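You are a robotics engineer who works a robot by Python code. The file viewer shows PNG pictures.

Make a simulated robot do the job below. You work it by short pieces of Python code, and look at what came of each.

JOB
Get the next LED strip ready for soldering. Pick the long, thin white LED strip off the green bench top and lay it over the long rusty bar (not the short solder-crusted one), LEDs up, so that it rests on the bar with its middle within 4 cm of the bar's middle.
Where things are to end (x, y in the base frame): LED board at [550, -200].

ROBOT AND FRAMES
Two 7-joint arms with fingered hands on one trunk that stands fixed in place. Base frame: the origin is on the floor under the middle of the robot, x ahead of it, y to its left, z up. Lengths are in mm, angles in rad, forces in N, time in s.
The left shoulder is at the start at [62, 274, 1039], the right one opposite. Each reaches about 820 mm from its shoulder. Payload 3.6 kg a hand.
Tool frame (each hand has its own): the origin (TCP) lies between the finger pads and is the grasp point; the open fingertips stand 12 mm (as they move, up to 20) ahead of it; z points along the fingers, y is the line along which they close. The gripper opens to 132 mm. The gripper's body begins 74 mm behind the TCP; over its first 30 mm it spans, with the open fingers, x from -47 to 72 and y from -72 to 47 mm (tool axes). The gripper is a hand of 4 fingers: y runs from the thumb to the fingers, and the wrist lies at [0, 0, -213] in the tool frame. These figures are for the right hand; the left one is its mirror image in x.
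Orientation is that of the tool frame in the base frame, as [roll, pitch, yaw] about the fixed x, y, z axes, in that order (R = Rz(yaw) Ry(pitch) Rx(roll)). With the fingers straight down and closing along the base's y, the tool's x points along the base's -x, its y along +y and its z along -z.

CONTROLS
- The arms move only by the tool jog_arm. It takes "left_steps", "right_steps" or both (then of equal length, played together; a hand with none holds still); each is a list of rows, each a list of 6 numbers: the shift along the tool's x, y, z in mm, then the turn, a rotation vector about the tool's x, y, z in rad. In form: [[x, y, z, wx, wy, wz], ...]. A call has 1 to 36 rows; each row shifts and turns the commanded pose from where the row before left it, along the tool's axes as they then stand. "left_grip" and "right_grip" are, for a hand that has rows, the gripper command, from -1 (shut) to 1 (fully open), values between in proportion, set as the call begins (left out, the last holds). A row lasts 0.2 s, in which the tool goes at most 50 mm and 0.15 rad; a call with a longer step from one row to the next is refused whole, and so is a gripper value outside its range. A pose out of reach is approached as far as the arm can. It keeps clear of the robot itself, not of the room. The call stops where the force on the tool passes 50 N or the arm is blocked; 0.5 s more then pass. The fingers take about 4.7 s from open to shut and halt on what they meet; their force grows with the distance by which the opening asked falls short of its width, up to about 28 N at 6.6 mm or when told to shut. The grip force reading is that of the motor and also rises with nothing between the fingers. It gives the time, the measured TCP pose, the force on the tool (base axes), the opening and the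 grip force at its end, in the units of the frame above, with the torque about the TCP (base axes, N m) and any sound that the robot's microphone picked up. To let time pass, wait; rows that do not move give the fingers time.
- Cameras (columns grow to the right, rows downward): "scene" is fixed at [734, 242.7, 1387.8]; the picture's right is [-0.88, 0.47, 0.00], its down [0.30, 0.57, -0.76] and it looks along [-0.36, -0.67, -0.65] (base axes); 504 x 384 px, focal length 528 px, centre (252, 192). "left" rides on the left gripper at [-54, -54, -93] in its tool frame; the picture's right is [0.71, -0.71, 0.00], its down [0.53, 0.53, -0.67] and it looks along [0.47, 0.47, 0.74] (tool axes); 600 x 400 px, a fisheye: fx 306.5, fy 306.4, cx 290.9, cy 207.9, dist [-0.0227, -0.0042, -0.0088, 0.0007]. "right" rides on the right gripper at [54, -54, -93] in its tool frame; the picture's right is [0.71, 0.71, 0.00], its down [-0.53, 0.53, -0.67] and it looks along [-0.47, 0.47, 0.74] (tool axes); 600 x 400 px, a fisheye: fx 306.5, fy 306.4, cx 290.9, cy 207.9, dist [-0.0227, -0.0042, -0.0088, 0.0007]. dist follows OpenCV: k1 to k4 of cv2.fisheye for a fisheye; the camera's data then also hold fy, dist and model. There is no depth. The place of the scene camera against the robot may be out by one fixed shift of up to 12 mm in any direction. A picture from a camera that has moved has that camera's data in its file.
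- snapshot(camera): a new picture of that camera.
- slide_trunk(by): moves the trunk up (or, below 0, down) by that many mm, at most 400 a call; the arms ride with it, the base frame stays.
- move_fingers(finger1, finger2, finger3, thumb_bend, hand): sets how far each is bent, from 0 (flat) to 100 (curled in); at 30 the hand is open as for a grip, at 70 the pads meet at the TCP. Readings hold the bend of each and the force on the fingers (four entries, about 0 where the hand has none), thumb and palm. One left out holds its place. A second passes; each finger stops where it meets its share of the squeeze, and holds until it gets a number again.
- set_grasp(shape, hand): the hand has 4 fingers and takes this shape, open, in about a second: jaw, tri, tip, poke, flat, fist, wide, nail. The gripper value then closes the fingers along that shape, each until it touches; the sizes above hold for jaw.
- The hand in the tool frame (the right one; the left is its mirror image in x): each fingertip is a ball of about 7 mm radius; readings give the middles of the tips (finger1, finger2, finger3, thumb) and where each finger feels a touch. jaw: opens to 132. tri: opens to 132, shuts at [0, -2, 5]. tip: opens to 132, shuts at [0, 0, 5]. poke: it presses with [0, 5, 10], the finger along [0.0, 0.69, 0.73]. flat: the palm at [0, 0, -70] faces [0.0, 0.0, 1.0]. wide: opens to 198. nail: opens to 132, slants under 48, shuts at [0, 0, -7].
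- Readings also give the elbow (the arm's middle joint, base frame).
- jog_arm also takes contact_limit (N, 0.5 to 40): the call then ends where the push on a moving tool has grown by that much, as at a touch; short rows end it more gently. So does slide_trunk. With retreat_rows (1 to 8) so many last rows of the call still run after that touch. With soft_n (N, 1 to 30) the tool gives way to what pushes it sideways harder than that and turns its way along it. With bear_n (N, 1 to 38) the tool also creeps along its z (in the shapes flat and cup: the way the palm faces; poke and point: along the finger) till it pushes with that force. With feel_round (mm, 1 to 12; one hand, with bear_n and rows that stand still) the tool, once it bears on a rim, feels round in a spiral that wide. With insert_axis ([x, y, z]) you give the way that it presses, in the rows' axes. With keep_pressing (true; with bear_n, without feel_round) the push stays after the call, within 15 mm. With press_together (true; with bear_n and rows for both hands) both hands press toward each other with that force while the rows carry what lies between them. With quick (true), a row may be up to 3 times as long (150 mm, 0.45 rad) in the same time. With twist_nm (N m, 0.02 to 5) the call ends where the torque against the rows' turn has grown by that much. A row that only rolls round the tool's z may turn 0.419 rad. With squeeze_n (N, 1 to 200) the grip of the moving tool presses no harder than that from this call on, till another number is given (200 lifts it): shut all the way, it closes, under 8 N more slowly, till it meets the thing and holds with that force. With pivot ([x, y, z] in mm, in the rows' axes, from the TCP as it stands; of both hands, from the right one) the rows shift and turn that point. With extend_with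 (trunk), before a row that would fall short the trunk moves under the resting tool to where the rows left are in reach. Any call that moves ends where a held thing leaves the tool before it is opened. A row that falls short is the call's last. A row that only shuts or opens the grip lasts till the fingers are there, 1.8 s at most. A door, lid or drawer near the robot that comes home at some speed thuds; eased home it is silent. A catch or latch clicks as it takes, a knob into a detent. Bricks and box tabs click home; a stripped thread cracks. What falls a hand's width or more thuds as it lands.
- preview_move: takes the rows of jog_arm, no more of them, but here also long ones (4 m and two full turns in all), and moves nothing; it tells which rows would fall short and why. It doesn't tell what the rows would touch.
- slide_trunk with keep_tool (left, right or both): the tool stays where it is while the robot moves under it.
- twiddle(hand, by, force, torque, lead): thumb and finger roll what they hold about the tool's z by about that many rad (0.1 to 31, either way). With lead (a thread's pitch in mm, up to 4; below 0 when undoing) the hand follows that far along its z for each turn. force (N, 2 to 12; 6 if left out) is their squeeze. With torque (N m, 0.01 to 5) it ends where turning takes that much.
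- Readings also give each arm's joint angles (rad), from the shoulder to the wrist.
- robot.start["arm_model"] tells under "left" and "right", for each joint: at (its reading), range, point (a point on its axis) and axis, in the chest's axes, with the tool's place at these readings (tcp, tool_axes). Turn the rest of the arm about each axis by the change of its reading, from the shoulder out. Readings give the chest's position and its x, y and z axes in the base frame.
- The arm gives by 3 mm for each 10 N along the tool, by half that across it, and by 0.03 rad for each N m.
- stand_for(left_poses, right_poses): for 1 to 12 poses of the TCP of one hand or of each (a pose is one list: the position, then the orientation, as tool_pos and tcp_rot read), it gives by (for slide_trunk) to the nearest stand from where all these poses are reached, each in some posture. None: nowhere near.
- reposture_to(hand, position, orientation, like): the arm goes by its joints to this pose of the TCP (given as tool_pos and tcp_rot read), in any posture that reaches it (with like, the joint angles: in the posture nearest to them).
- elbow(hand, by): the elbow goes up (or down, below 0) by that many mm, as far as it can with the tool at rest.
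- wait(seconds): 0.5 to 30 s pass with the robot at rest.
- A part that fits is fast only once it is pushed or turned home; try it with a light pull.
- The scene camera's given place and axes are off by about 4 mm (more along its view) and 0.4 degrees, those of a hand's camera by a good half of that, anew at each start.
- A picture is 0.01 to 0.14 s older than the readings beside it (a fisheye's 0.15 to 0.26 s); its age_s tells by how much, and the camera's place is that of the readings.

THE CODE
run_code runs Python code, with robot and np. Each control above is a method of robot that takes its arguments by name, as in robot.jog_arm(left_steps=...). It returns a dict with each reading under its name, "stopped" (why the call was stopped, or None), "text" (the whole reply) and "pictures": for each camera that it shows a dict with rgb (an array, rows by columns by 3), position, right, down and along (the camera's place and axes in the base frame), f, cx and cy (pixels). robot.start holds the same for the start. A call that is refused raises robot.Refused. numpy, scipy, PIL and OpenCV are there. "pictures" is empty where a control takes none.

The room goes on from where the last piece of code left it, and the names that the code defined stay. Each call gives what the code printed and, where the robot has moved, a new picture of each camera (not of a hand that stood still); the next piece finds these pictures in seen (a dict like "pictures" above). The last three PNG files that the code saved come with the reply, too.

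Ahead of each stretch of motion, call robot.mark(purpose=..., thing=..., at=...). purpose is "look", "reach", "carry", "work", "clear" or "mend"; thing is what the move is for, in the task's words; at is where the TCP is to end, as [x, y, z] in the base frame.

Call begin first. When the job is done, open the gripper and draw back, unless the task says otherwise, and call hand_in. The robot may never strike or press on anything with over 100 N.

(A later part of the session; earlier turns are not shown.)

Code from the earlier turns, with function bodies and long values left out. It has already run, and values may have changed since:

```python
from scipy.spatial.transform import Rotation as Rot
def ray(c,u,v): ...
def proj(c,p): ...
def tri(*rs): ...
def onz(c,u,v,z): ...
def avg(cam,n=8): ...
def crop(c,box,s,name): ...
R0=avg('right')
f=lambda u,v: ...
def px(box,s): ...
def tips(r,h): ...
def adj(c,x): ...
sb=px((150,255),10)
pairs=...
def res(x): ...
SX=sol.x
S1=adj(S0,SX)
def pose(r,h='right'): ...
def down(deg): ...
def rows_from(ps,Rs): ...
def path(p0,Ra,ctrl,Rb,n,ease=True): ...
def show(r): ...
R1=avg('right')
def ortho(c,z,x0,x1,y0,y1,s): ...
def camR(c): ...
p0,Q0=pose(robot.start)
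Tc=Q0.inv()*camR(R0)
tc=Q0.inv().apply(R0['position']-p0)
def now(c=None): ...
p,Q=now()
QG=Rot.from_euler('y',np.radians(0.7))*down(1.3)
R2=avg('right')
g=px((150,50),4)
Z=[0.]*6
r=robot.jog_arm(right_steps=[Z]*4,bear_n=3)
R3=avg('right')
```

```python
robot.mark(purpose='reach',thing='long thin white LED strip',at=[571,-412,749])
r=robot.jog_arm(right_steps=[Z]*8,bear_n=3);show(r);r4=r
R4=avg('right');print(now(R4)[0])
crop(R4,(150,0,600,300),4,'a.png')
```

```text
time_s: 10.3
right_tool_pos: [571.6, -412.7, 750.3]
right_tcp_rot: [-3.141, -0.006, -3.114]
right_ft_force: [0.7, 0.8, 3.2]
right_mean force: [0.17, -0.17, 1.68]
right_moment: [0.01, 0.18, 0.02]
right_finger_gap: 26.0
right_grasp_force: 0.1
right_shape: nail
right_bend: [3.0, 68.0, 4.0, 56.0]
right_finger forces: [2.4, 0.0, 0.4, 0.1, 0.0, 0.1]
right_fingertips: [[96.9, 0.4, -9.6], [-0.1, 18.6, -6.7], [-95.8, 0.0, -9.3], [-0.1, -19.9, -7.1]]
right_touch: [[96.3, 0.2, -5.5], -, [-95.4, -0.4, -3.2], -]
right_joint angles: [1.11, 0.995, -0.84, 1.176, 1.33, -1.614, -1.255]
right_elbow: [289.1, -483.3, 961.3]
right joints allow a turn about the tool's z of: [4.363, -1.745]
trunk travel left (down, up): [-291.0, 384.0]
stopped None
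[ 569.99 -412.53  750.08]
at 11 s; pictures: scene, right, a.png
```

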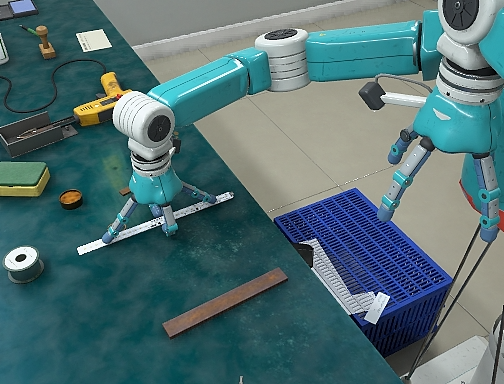

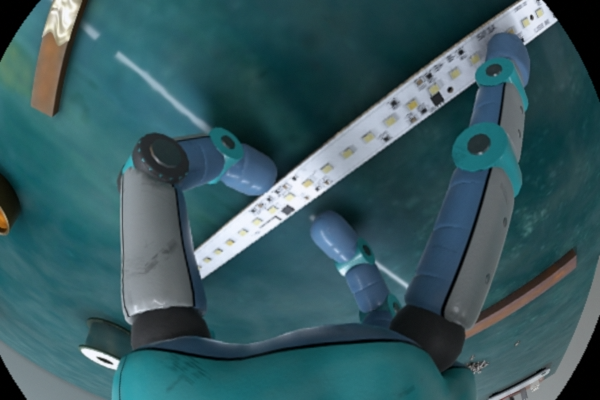

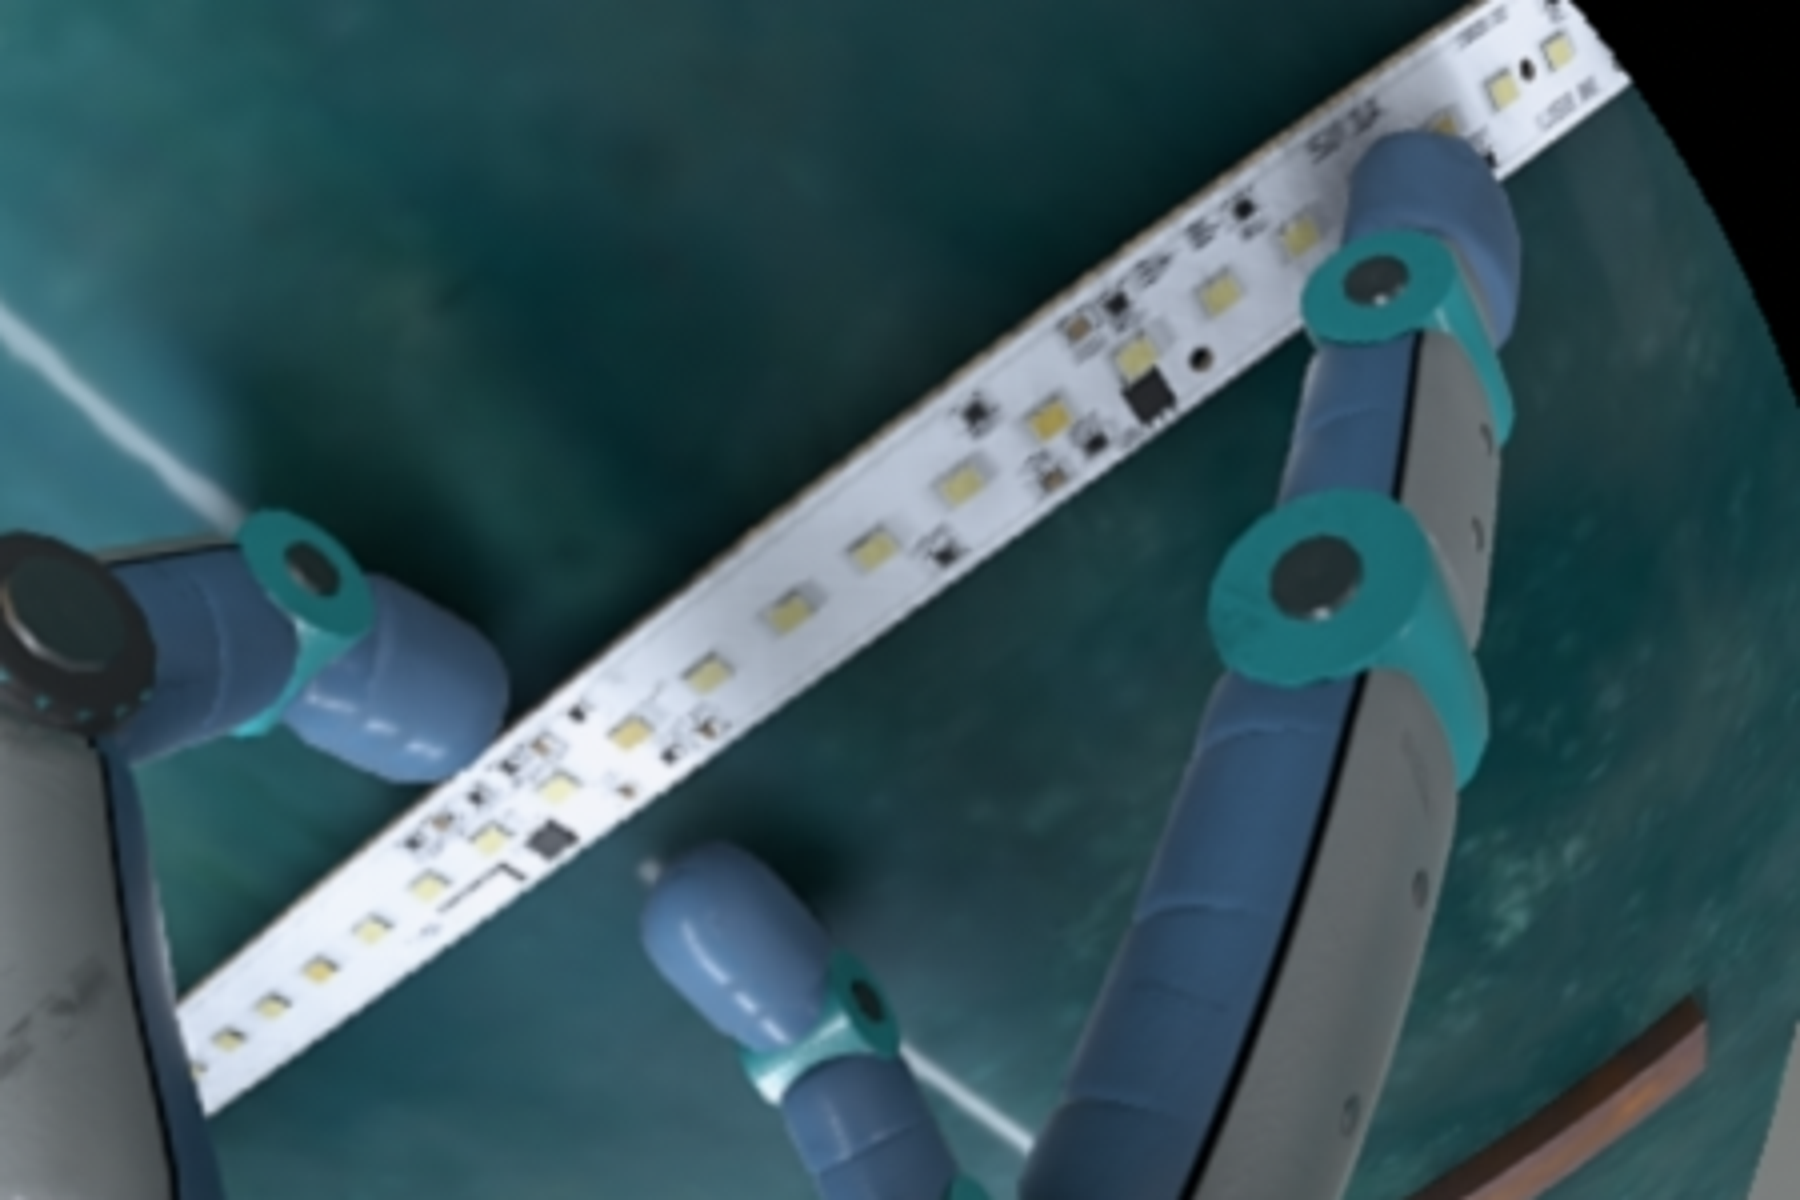

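```python
r=robot.jog_arm(right_steps=[Z]*3,right_grip=-1,squeeze_n=7,bear_n=3);show(r);r5=r
R5=avg('right');print(now(R5)[0])
crop(R5,(150,0,600,300),4,'a.png')
```

```text
time_s: 12.8
right_tool_pos: [570.0, -411.7, 753.5]
right_tcp_rot: [3.141, -0.013, -3.112]
right_ft_force: [-1.3, 1.2, 3.5]
right_mean force: [-0.26, 0.78, 4.29]
right_moment: [0.04, 0.11, -0.02]
right_finger_gap: 10.6
right_grasp_force: 4.7
right_shape: nail
right_bend: [7.0, 74.0, 8.0, 58.0]
right_finger forces: [3.0, 3.8, 1.9, 0.0, 5.1, 0.0]
right_fingertips: [[93.6, -0.4, -6.7], [-0.8, 9.0, -6.5], [-92.9, -0.4, -6.5], [0.7, -16.0, -6.8]]
right_touch: [[93.9, 0.2, -1.9], [1.7, 4.1, -1.1], [-93.2, -0.3, -2.4], [-0.2, -10.8, -2.1]]
right_joint angles: [1.115, 0.991, -0.84, 1.169, 1.333, -1.621, -1.258]
right_elbow: [292.5, -481.7, 963.3]
right joints allow a turn about the tool's z of: [4.363, -1.745]
trunk travel left (down, up): [-291.0, 384.0]
stopped None
[ 570.65 -412.57  751.34]
at 13 s; pictures: scene, right, a.png
```

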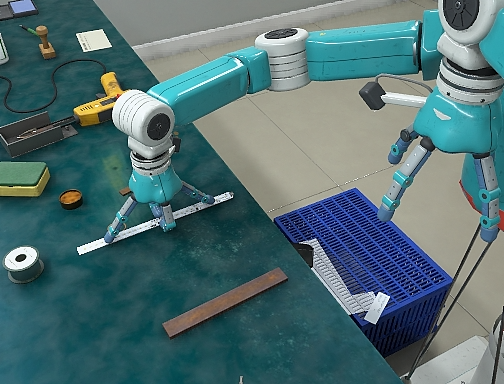

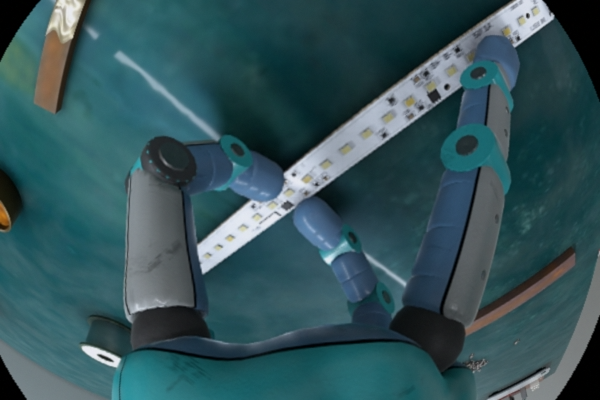

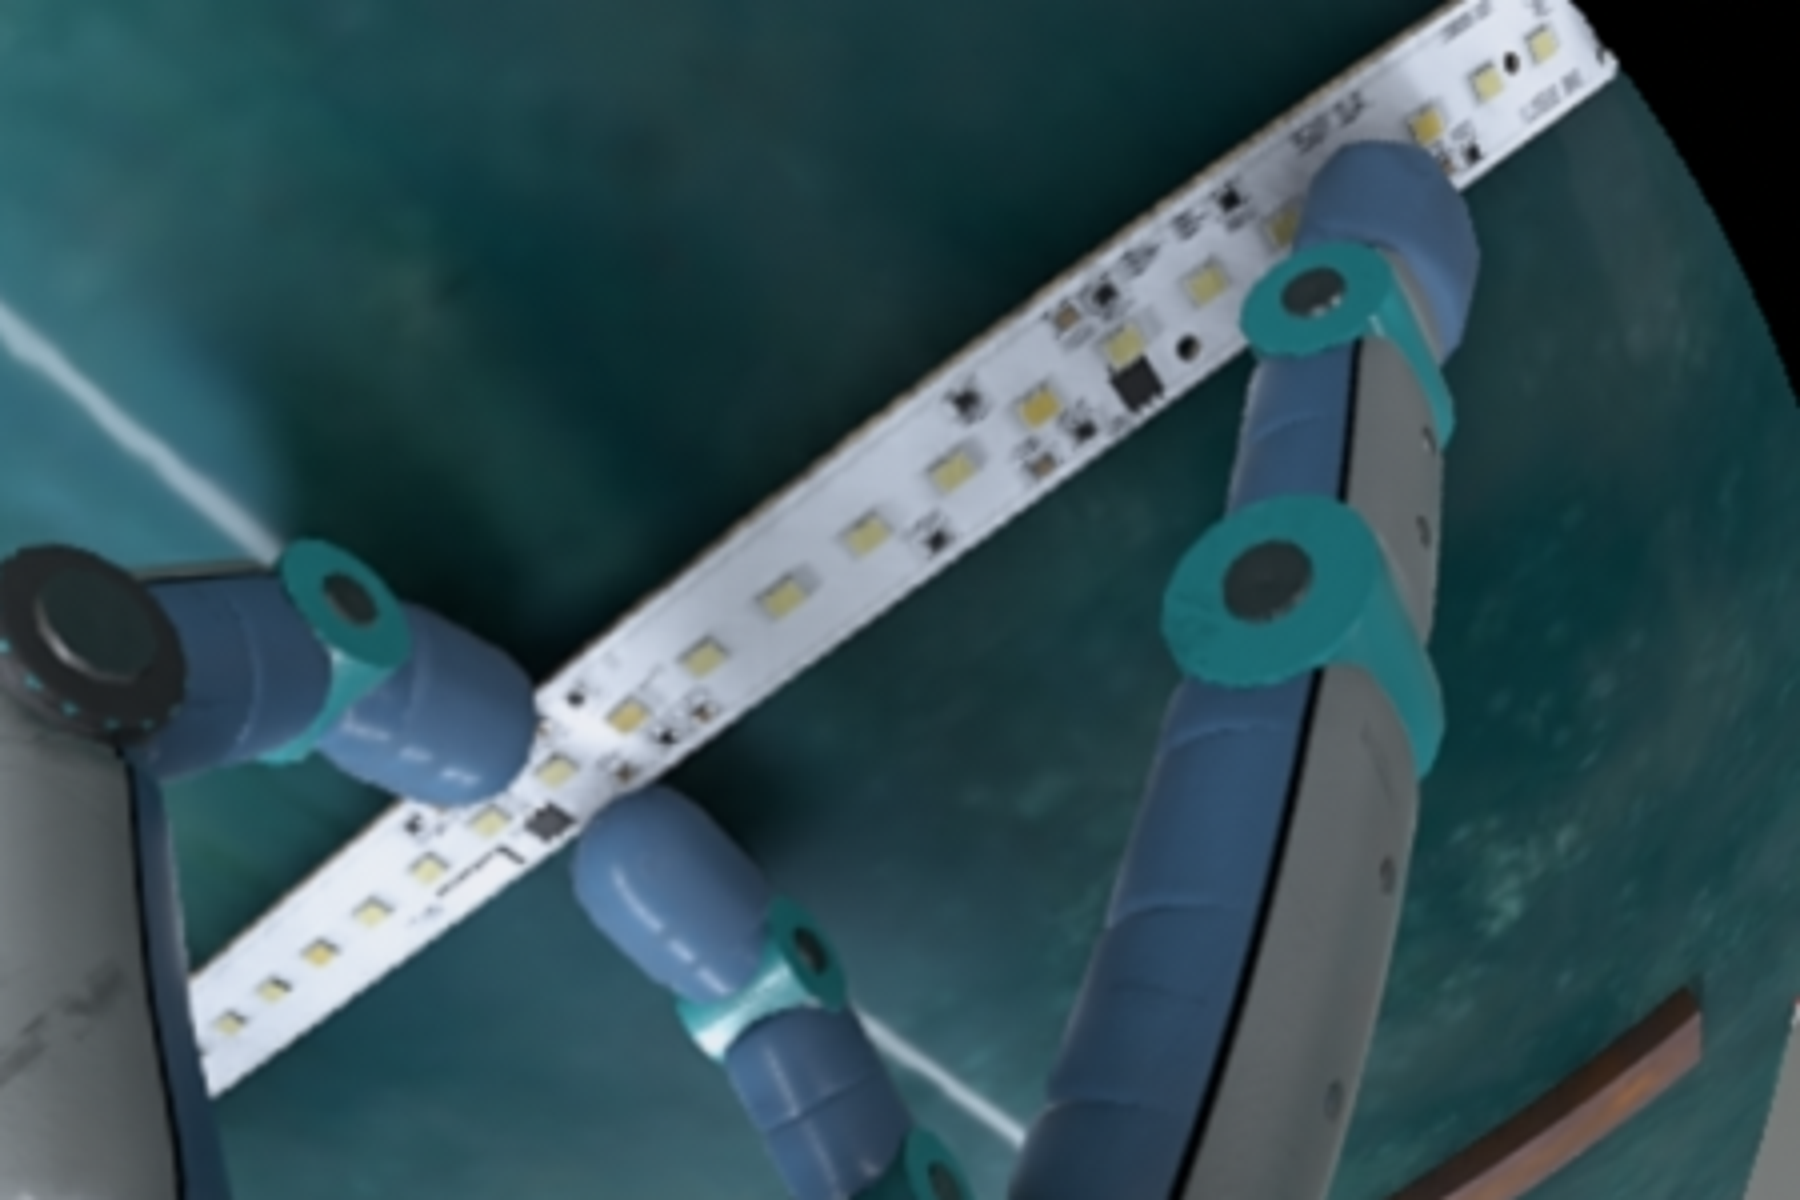

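```python
r=robot.move_fingers(finger1=0,finger3=0,hand='right');show(r);r6=r
R6=avg('right');print(now(R6)[0])
crop(R6,(150,0,600,300),4,'a.png')
```

```text
time_s: 13.7
right_tool_pos: [570.1, -411.7, 753.3]
right_tcp_rot: [-3.141, -0.01, -3.113]
right_ft_force: [0.1, 0.7, 3.9]
right_mean force: [-0.62, 1.12, 3.36]
right_moment: [0.0, 0.12, -0.01]
right_finger_gap: 81.3
right_grasp_force: 6.2
right_shape: fingers
right_bend: [6.0, 74.0, 5.0, 58.0]
right_finger forces: [1.2, 6.5, 0.1, 0.0, 6.2, 0.1]
right_fingertips: [[95.6, -0.3, -8.1], [-0.8, 9.0, -6.5], [-96.4, 0.0, -8.4], [0.7, -16.0, -6.8]]
right_touch: [[95.5, 0.0, -3.2], [1.9, 4.3, -1.4], -, [-0.5, -11.4, -3.5]]
right_joint angles: [1.114, 0.993, -0.84, 1.173, 1.332, -1.618, -1.257]
right_elbow: [294.6, -481.1, 964.6]
trunk travel left (down, up): [-291.0, 384.0]
stopped None
[ 570.33 -412.67  751.89]
at 14 s; pictures: scene, right, a.png
```

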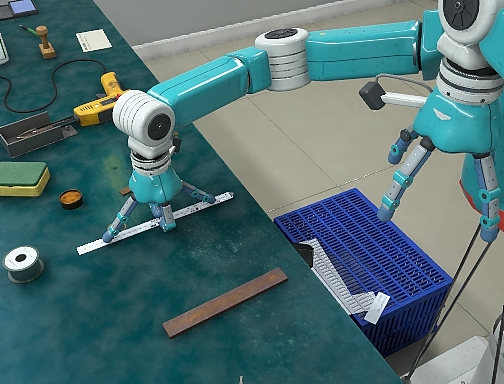

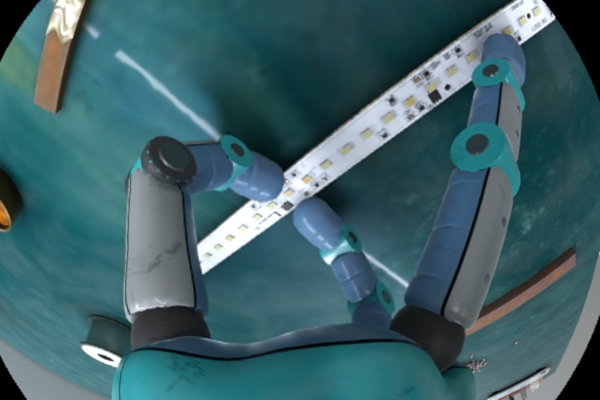

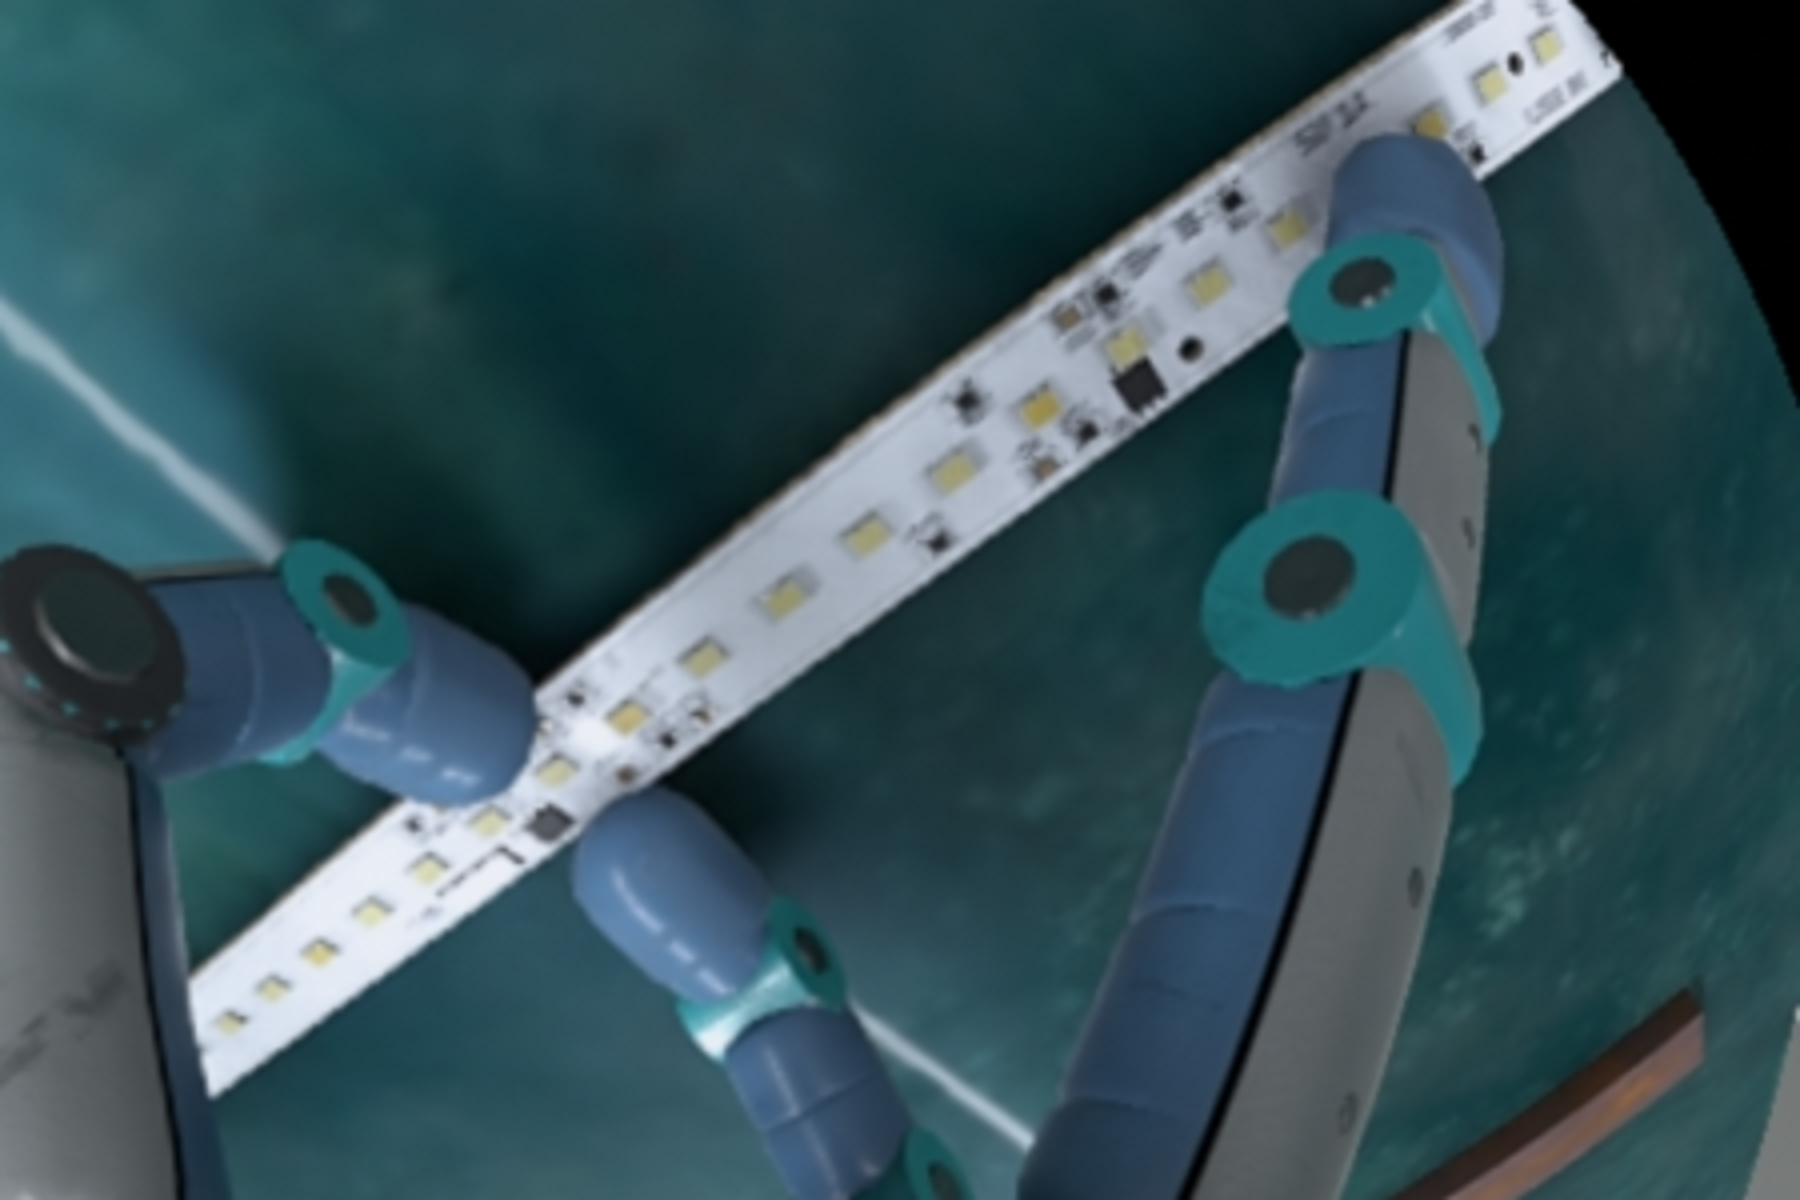

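```python
robot.mark(purpose='carry',thing='long thin white LED strip',at=[543,-202,757])
r=robot.jog_arm(right_steps=[[0,0,-d,0,0,0] for d in (2,4,6,6)]);show(r);r7=r
R7=avg('right');print(now(R7)[0]);S7=avg('scene')
crop(R7,(150,0,600,300),4,'a.png');crop(S7,(50,130,280,290),6,'b.png')
```

```text
time_s: 15.0
right_tool_pos: [570.4, -410.6, 769.6]
right_tcp_rot: [-3.139, -0.008, -3.113]
right_ft_force: [0.5, 0.3, -0.7]
right_moment: [0.01, 0.04, 0.0]
right_finger_gap: 81.2
right_grasp_force: 5.2
right_shape: fingers
right_bend: [6.0, 74.0, 5.0, 58.0]
right_finger forces: [0.1, 4.2, 0.1, 0.0, 5.8, 0.0]
right_fingertips: [[95.6, -0.3, -8.1], [-0.8, 9.0, -6.5], [-96.4, 0.0, -8.4], [0.7, -16.0, -6.8]]
right_touch: [-, [2.2, 3.6, -1.2], -, [-0.2, -10.8, -1.5]]
right_joint angles: [1.131, 1.009, -0.827, 1.194, 1.342, -1.649, -1.244]
right_elbow: [292.2, -484.3, 969.2]
right joints allow a turn about the tool's z of: [4.363, -1.745]
trunk travel left (down, up): [-292.0, 384.0]
stopped None
[ 570.04 -409.67  768.49]
at 15 s; pictures: scene, right, a.png, b.png
```

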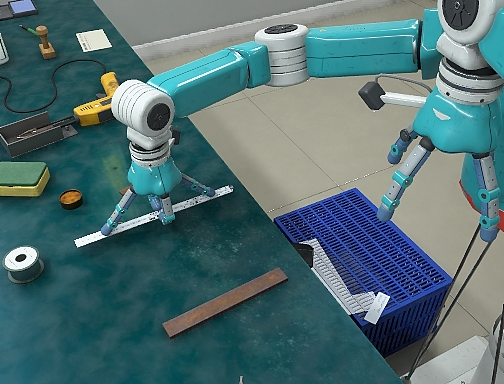

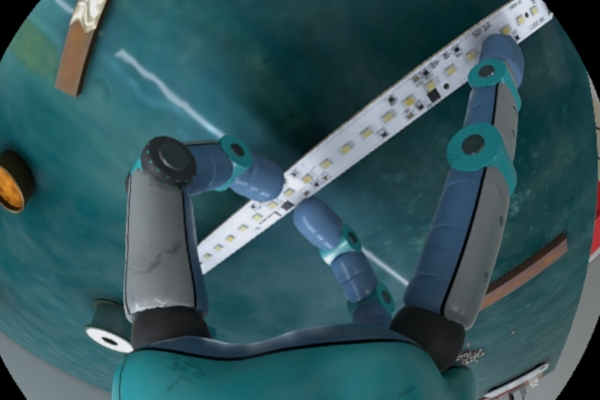

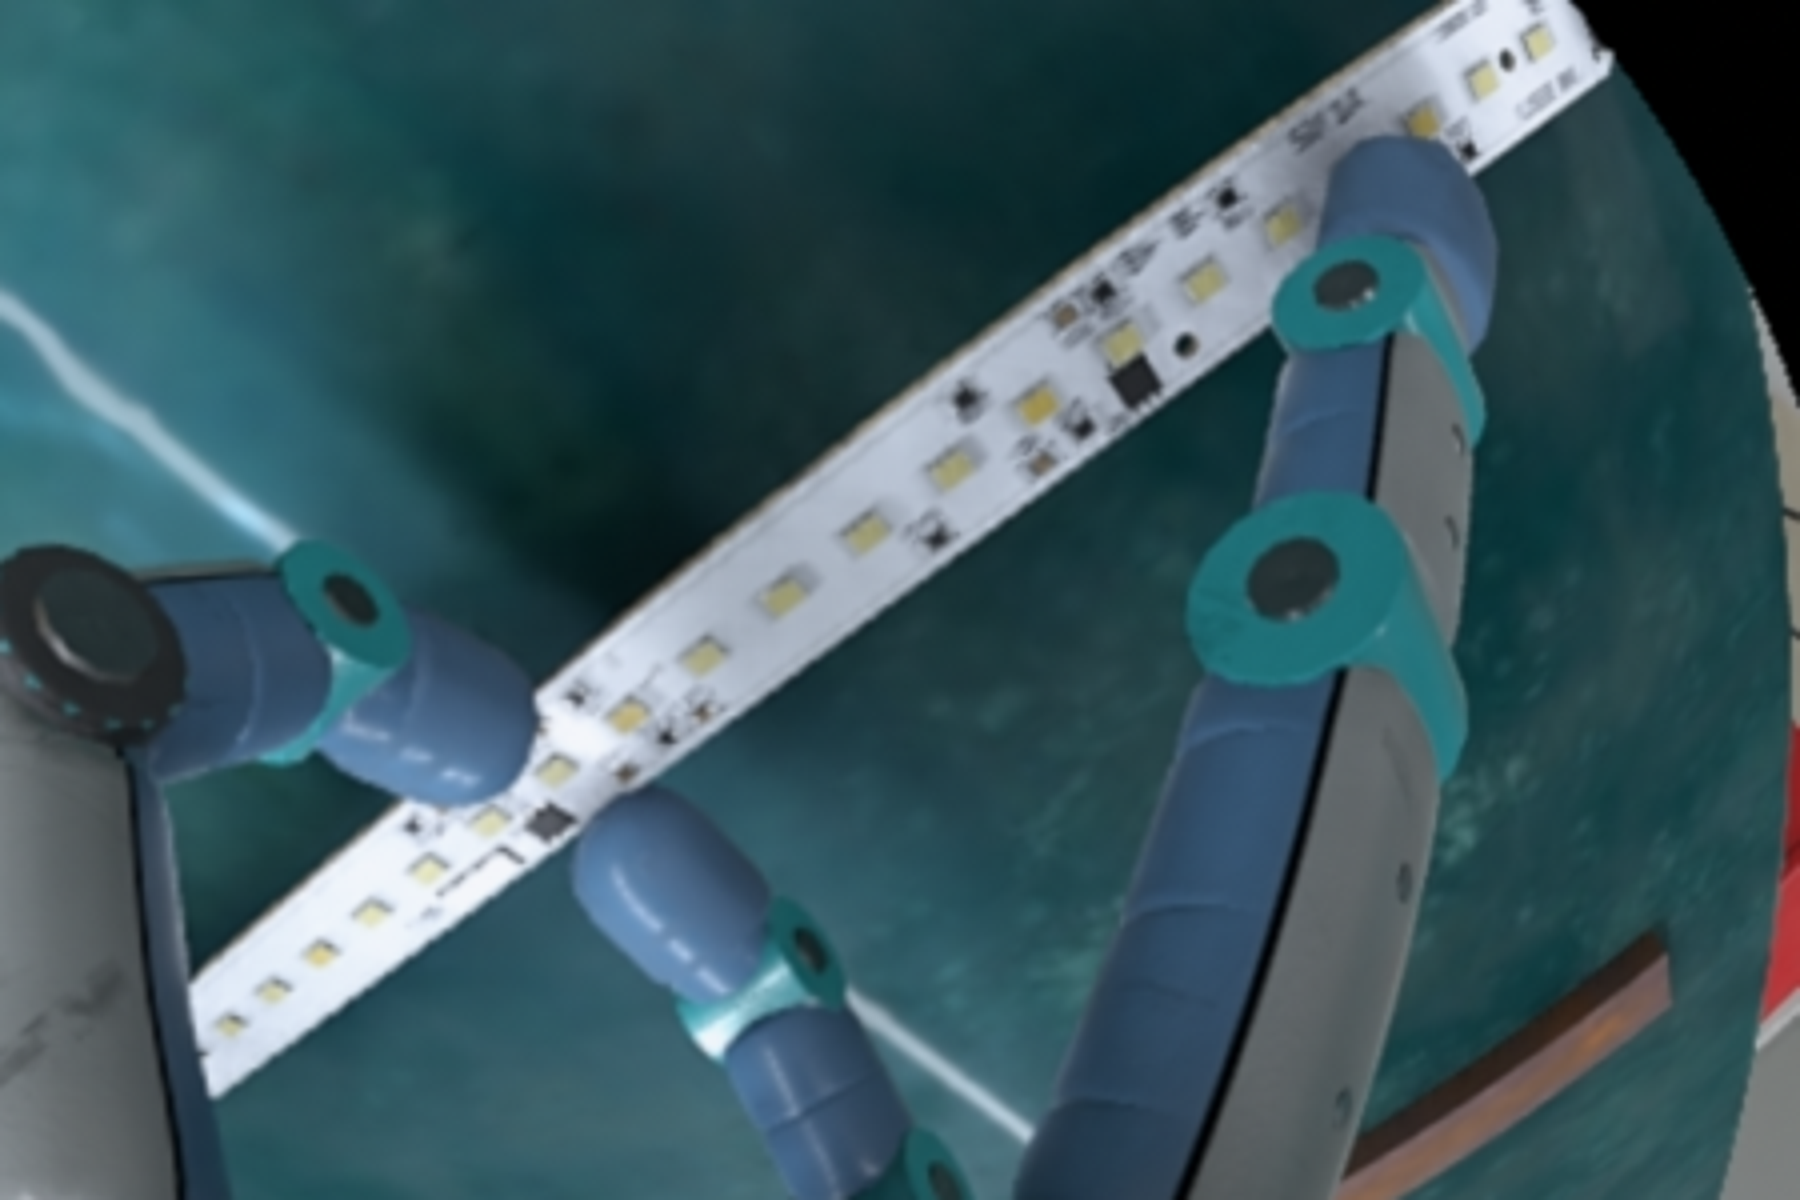

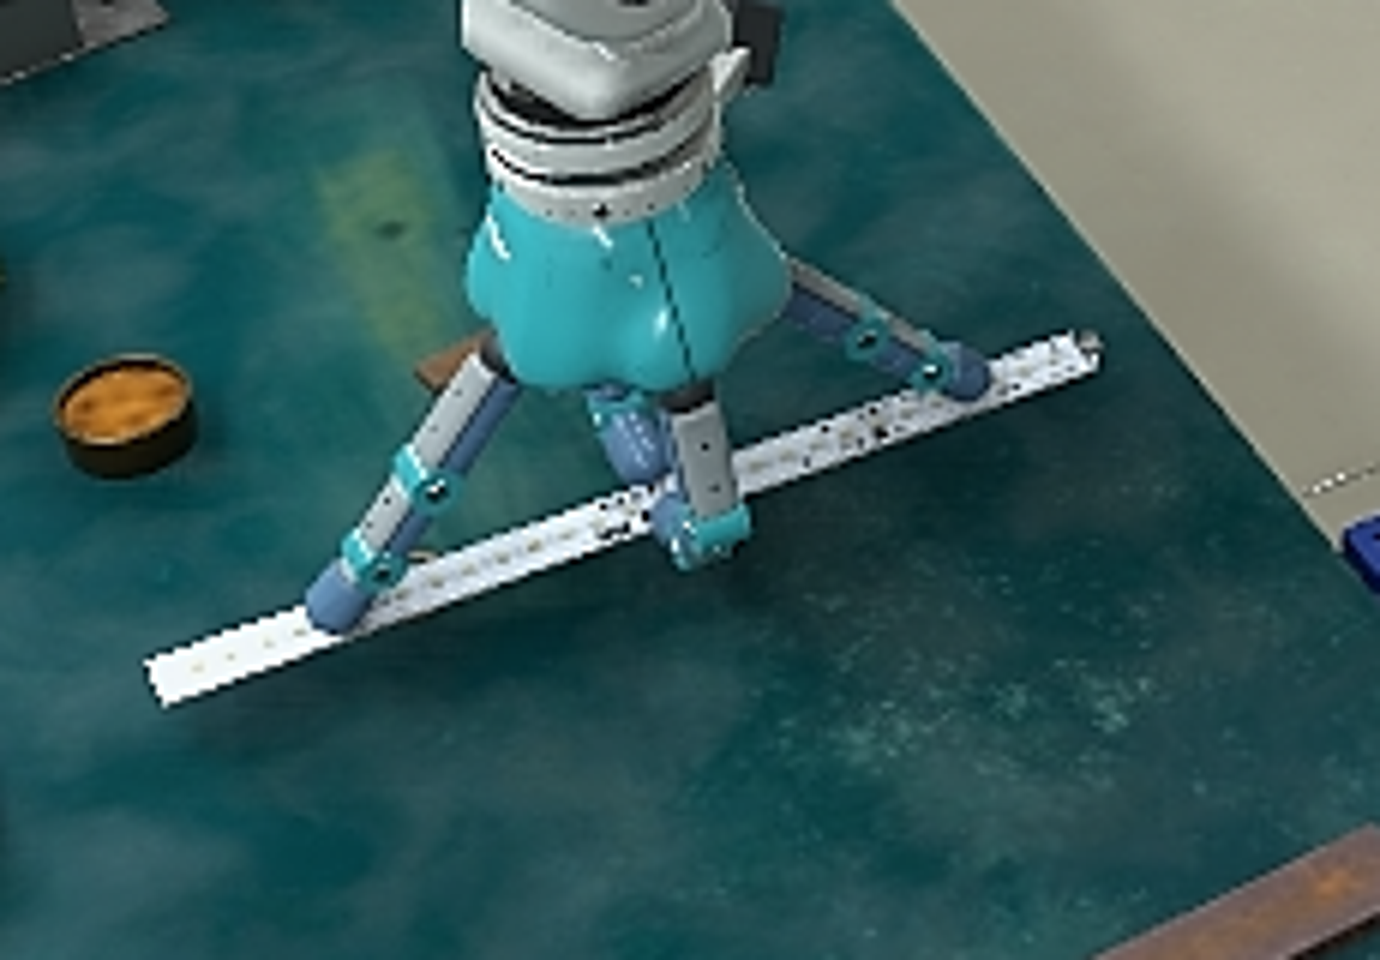

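```python
p,Q=pose(r7)
QB=Rot.from_euler('y',np.radians(-0.2))*down(4.7)
rows=path(p,Q,[[570,-400,800],[545,-215,800],[543,-203.2,768]],QB,14)
r=robot.jog_arm(right_steps=rows+[Z]);show(r);r8=r
R8=avg('right');print(now(R8)[0]);S8=adj(avg('scene'),SX)
crop(R8,(150,0,600,300),4,'a.png');crop(S8,(110,220,340,370),7,'b.png')
```

```text
time_s: 18.1
right_tool_pos: [545.0, -205.2, 766.8]
right_tcp_rot: [3.137, -0.002, -3.067]
right_ft_force: [-0.6, 0.2, 0.3]
right_moment: [-0.01, 0.01, -0.02]
right_finger_gap: 81.2
right_grasp_force: 5.3
right_shape: fingers
right_bend: [6.0, 74.0, 5.0, 58.0]
right_finger forces: [0.0, 4.3, 0.0, 0.0, 6.0, 0.0]
right_fingertips: [[94.6, -0.4, -9.0], [-0.8, 9.0, -6.5], [-96.4, 0.0, -8.4], [0.7, -16.0, -6.8]]
right_touch: [-, [2.6, 3.9, -0.7], -, [0.6, -11.1, -2.7]]
right_joint angles: [1.211, 0.712, -0.883, 1.436, 1.265, -1.73, -0.784]
right_elbow: [334.7, -404.5, 943.3]
right joints allow a turn about the tool's z of: [3.84, -2.269]
trunk travel left (down, up): [-292.0, 384.0]
stopped None
[ 544.06 -205.35  765.34]
at 18 s; pictures: scene, right, a.png, b.png
```

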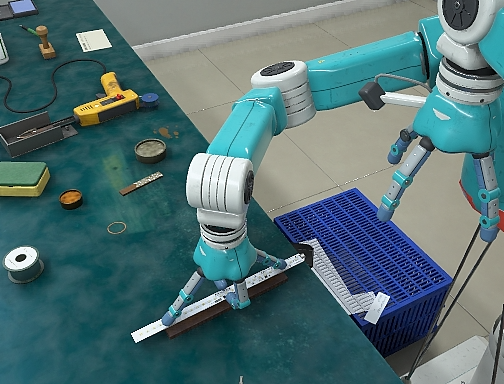

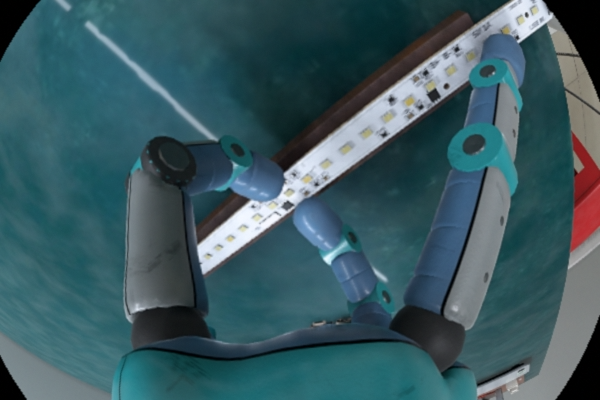

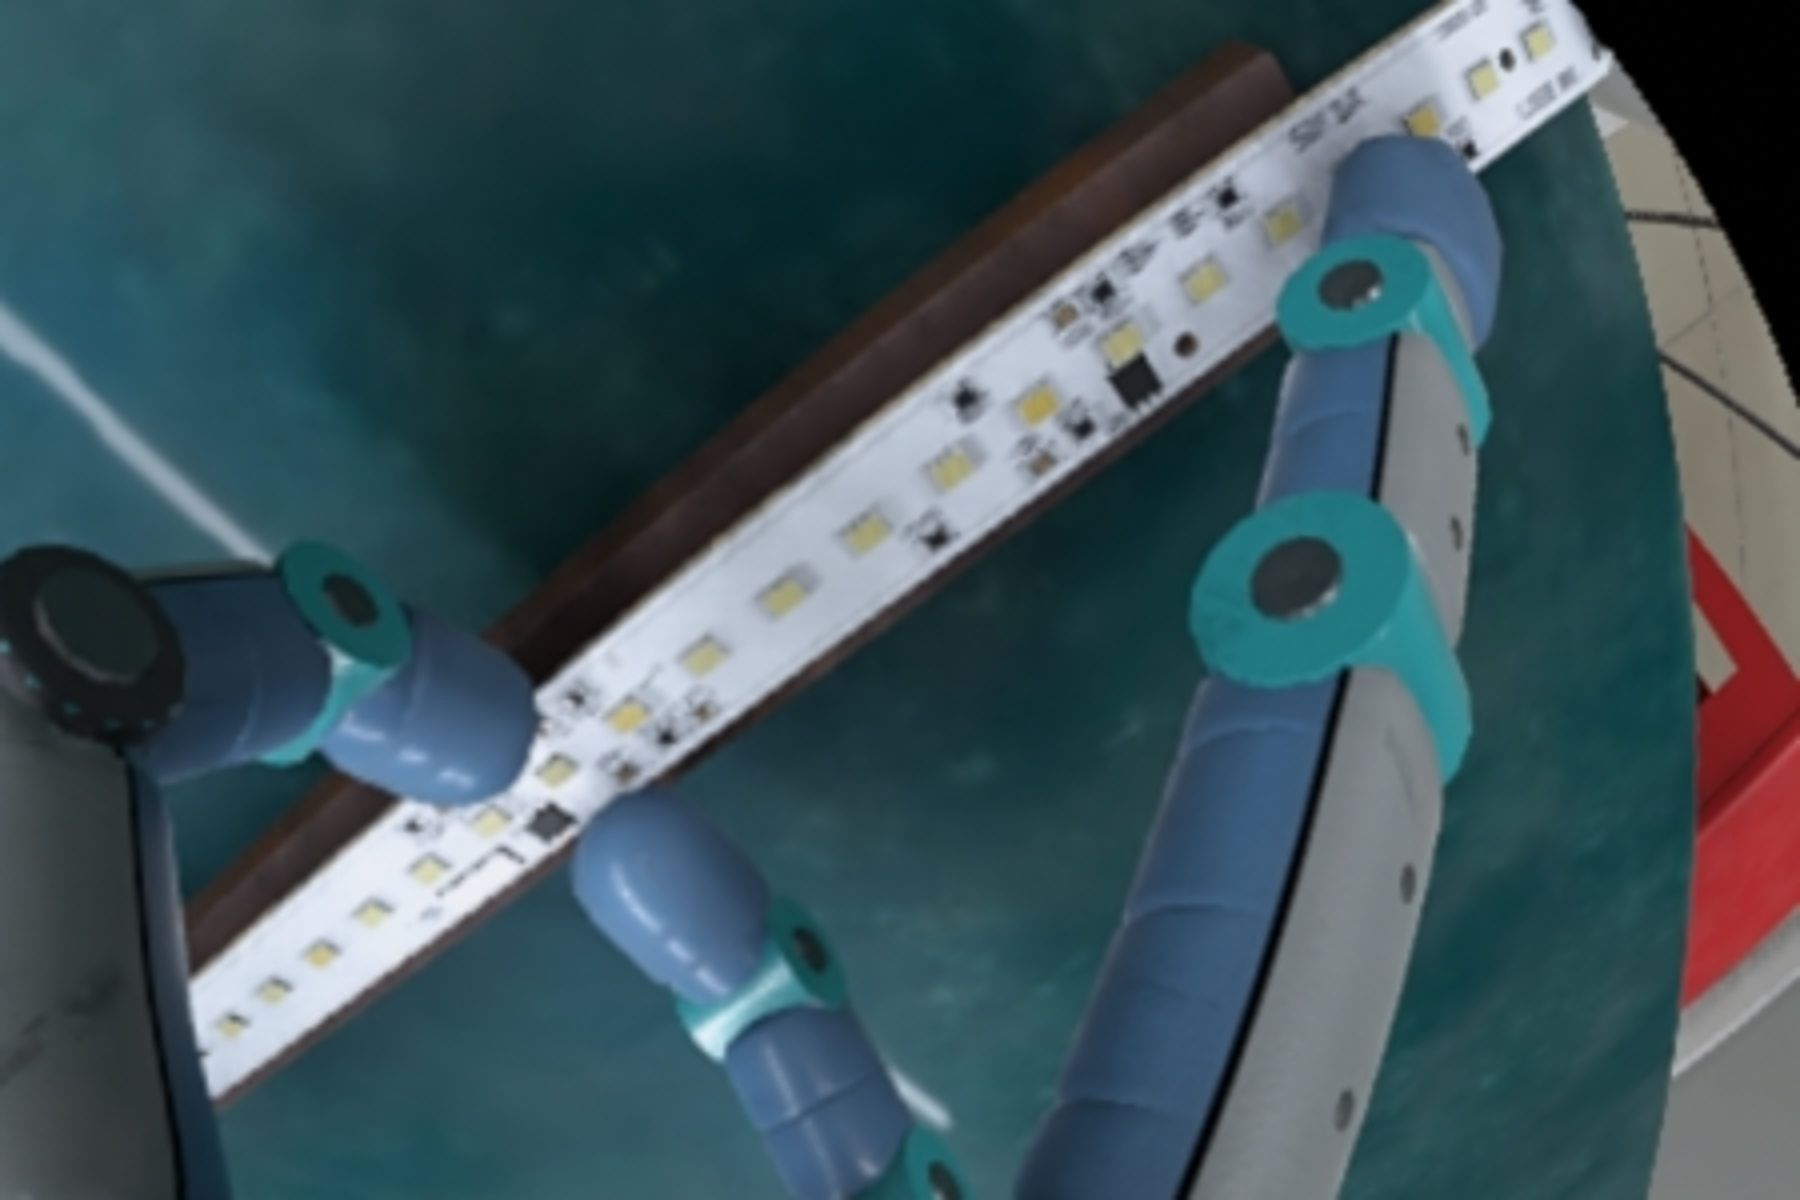

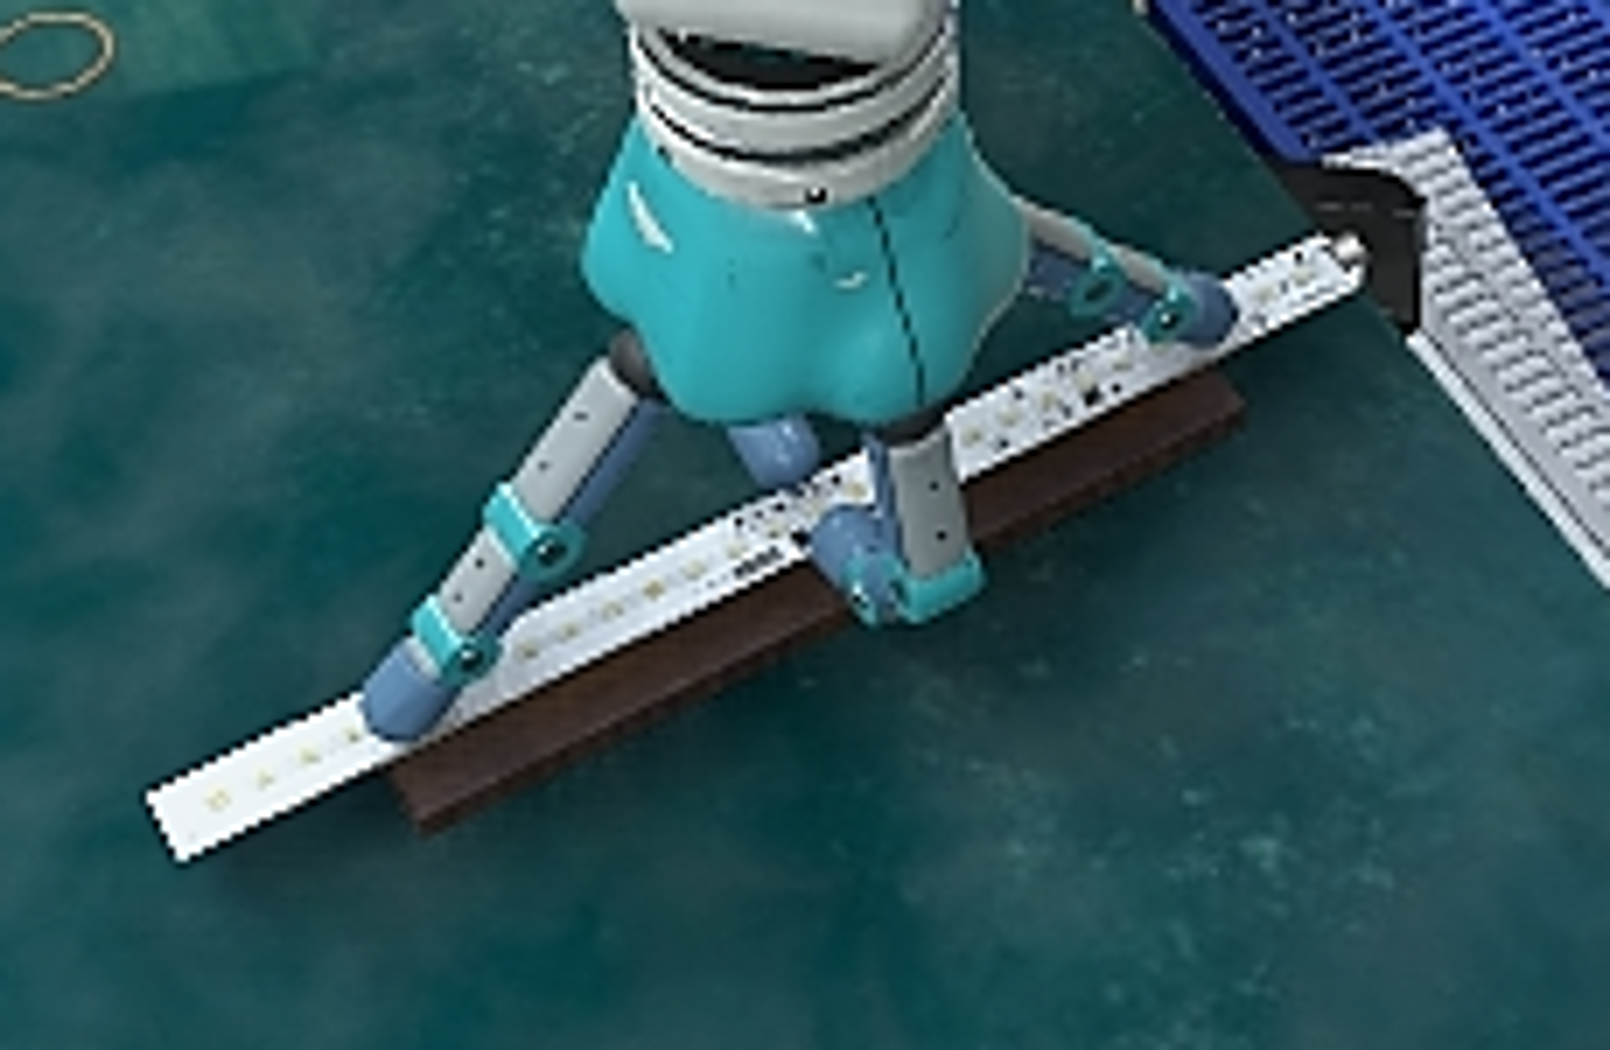

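```python
h=px((150,0),4);s8=px((110,220),7)
a=np.radians(4.27);U=np.array([np.cos(a),np.sin(a),0]);V=np.array([-np.sin(a),np.cos(a),0]);B=np.array([543.1,-206.3,0])
uv=lambda p:np.array([(p-B)@U,(p-B)@V])
for zb,zs in ((756,768),(755,769),(757,768)):
    print(zb,zs)
    print(' hand bar -',[uv(onz(R8,*h(*q),zb)) for q in [(1270,53),(900,320),(560,600),(200,950)]])
    print(' hand bar +',[uv(onz(R8,*h(*q),zb)) for q in [(1275,343),(900,620),(700,765),(222,1108)]])
    print(' hand strip -',[uv(onz(R8,*h(*q),zs)) for q in [(1300,102),(900,402),(560,680),(195,975)]])
    print(' hand strip +',[uv(onz(R8,*h(*q),zs)) for q in [(1270,322),(900,591),(700,741),(215,1098)]])
    print(' scene strip',[uv(onz(S8,*s8(*q),zs)) for q in [(145,797),(182,861),(1364,280),(1325,233)]])
    print(' scene bar',[uv(onz(S8,*sb(*q),zb)) for q in [(122,690),(200,823),(1381,226),(1285,120)]])
```

```text
756 768
 hand bar - [array([-94.97,  -7.84]), array([-49.14,  -8.58]), array([-6.47, -8.57]), array([62.44, -5.63])]
 hand bar + [array([-78.91,  17.28]), array([-29.64,  17.13]), array([-2.42, 16.91]), array([90.85, 16.14])]
 hand strip - [array([-89.88,  -8.  ]), array([-44.87,  -8.04]), array([-5.55, -7.69]), array([53.54, -9.13])]
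 hand strip + [array([-76.22,   7.13]), array([-33.89,   6.55]), array([-9.93,  6.64]), array([73.17,  6.23])]
 scene strip [array([144.87, -12.6 ]), array([144.42,   4.7 ]), array([-135.69,    5.87]), array([-136.76,  -10.24])]
 scene bar [array([ 99.39, -12.88]), array([99.58, 12.91]), array([-99.55,  12.83]), array([-99.29, -12.79])]
755 769
 hand bar - [array([-95.4,  -7.4]), array([-49.13,  -8.16]), array([-6.04, -8.15]), array([63.53, -5.18])]
 hand bar + [array([-79.19,  17.95]), array([-29.43,  17.8 ]), array([-1.95, 17.58]), array([92.22, 16.8 ])]
 hand strip - [array([-89.45,  -8.49]), array([-44.94,  -8.53]), array([-6.05, -8.18]), array([52.4 , -9.61])]
 hand strip + [array([-75.94,   6.48]), array([-34.07,   5.9 ]), array([-10.38,   5.99]), array([71.82,  5.58])]
 scene strip [array([145.  , -11.87]), array([144.56,   5.4 ]), array([-135.09,    6.57]), array([-136.16,   -9.51])]
 scene bar [array([ 99.19, -13.6 ]), array([99.37, 12.24]), array([-100.08,   12.16]), array([-99.82, -13.5 ])]
757 768
 hand bar - [array([-94.54,  -8.27]), array([-49.16,  -9.01]), array([-6.9, -9. ]), array([61.35, -6.09])]
 hand bar + [array([-78.64,  16.6 ]), array([-29.84,  16.46]), array([-2.88, 16.24]), array([89.48, 15.47])]
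 hand strip - [array([-89.88,  -8.  ]), array([-44.87,  -8.04]), array([-5.55, -7.69]), array([53.54, -9.13])]
 hand strip + [array([-76.22,   7.13]), array([-33.89,   6.55]), array([-9.93,  6.64]), array([73.17,  6.23])]
 scene strip [array([144.87, -12.6 ]), array([144.42,   4.7 ]), array([-135.69,    5.87]), array([-136.76,  -10.24])]
 scene bar [array([ 99.6 , -12.17]), array([99.79, 13.59]), array([-99.03,  13.51]), array([-98.77, -12.07])]
at 18 s; pictures: none, as the robot has not moved
```

```python
rows=[[0.5,2.2,2,0,0,0],[0.5,1.8,2,0,0,0],[0,0,1.5,0,0,0]]+[[0,0,0.8,0,0,0]]*11
r=robot.jog_arm(right_steps=rows,contact_limit=2);show(r);r9=r
R9=avg('right');print(now(R9)[0]);S9=adj(avg('scene'),SX)
crop(R9,(150,0,600,300),4,'a.png');crop(S9,(110,220,340,370),7,'b.png')
```

```text
time_s: 20.2
right_tool_pos: [544.2, -200.9, 760.5]
right_tcp_rot: [3.14, 0.004, -3.066]
right_ft_force: [-0.4, -0.8, 0.5]
right_moment: [-0.03, 0.05, 0.03]
right_finger_gap: 82.5
right_grasp_force: 5.2
right_shape: fingers
right_bend: [5.0, 74.0, 5.0, 58.0]
right_finger forces: [0.5, 4.3, 0.0, 0.0, 6.3, 0.0]
right_fingertips: [[95.7, 0.1, -8.9], [-0.8, 9.0, -6.5], [-96.4, 0.0, -8.4], [0.7, -16.0, -6.8]]
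right_touch: [[96.0, -1.1, -3.5], [1.8, 3.8, -0.8], -, [0.0, -11.7, -2.8]]
right_joint angles: [1.204, 0.702, -0.892, 1.44, 1.251, -1.721, -0.773]
right_elbow: [338.0, -402.5, 940.9]
right joints allow a turn about the tool's z of: [3.84, -2.269]
trunk travel left (down, up): [-292.0, 384.0]
stopped in row 8 (right hand): the force on the tool changed by as much as was asked; the commanded pose now lies on the row's line, as far along as the tool got
stopped stopped in row 8 (right hand): the force on the tool changed by as much as was asked; the commanded pose now lies on the row's line, as far along as the tool got
[ 543.25 -201.71  760.45]
at 20 s; pictures: scene, right, a.png, b.png
```

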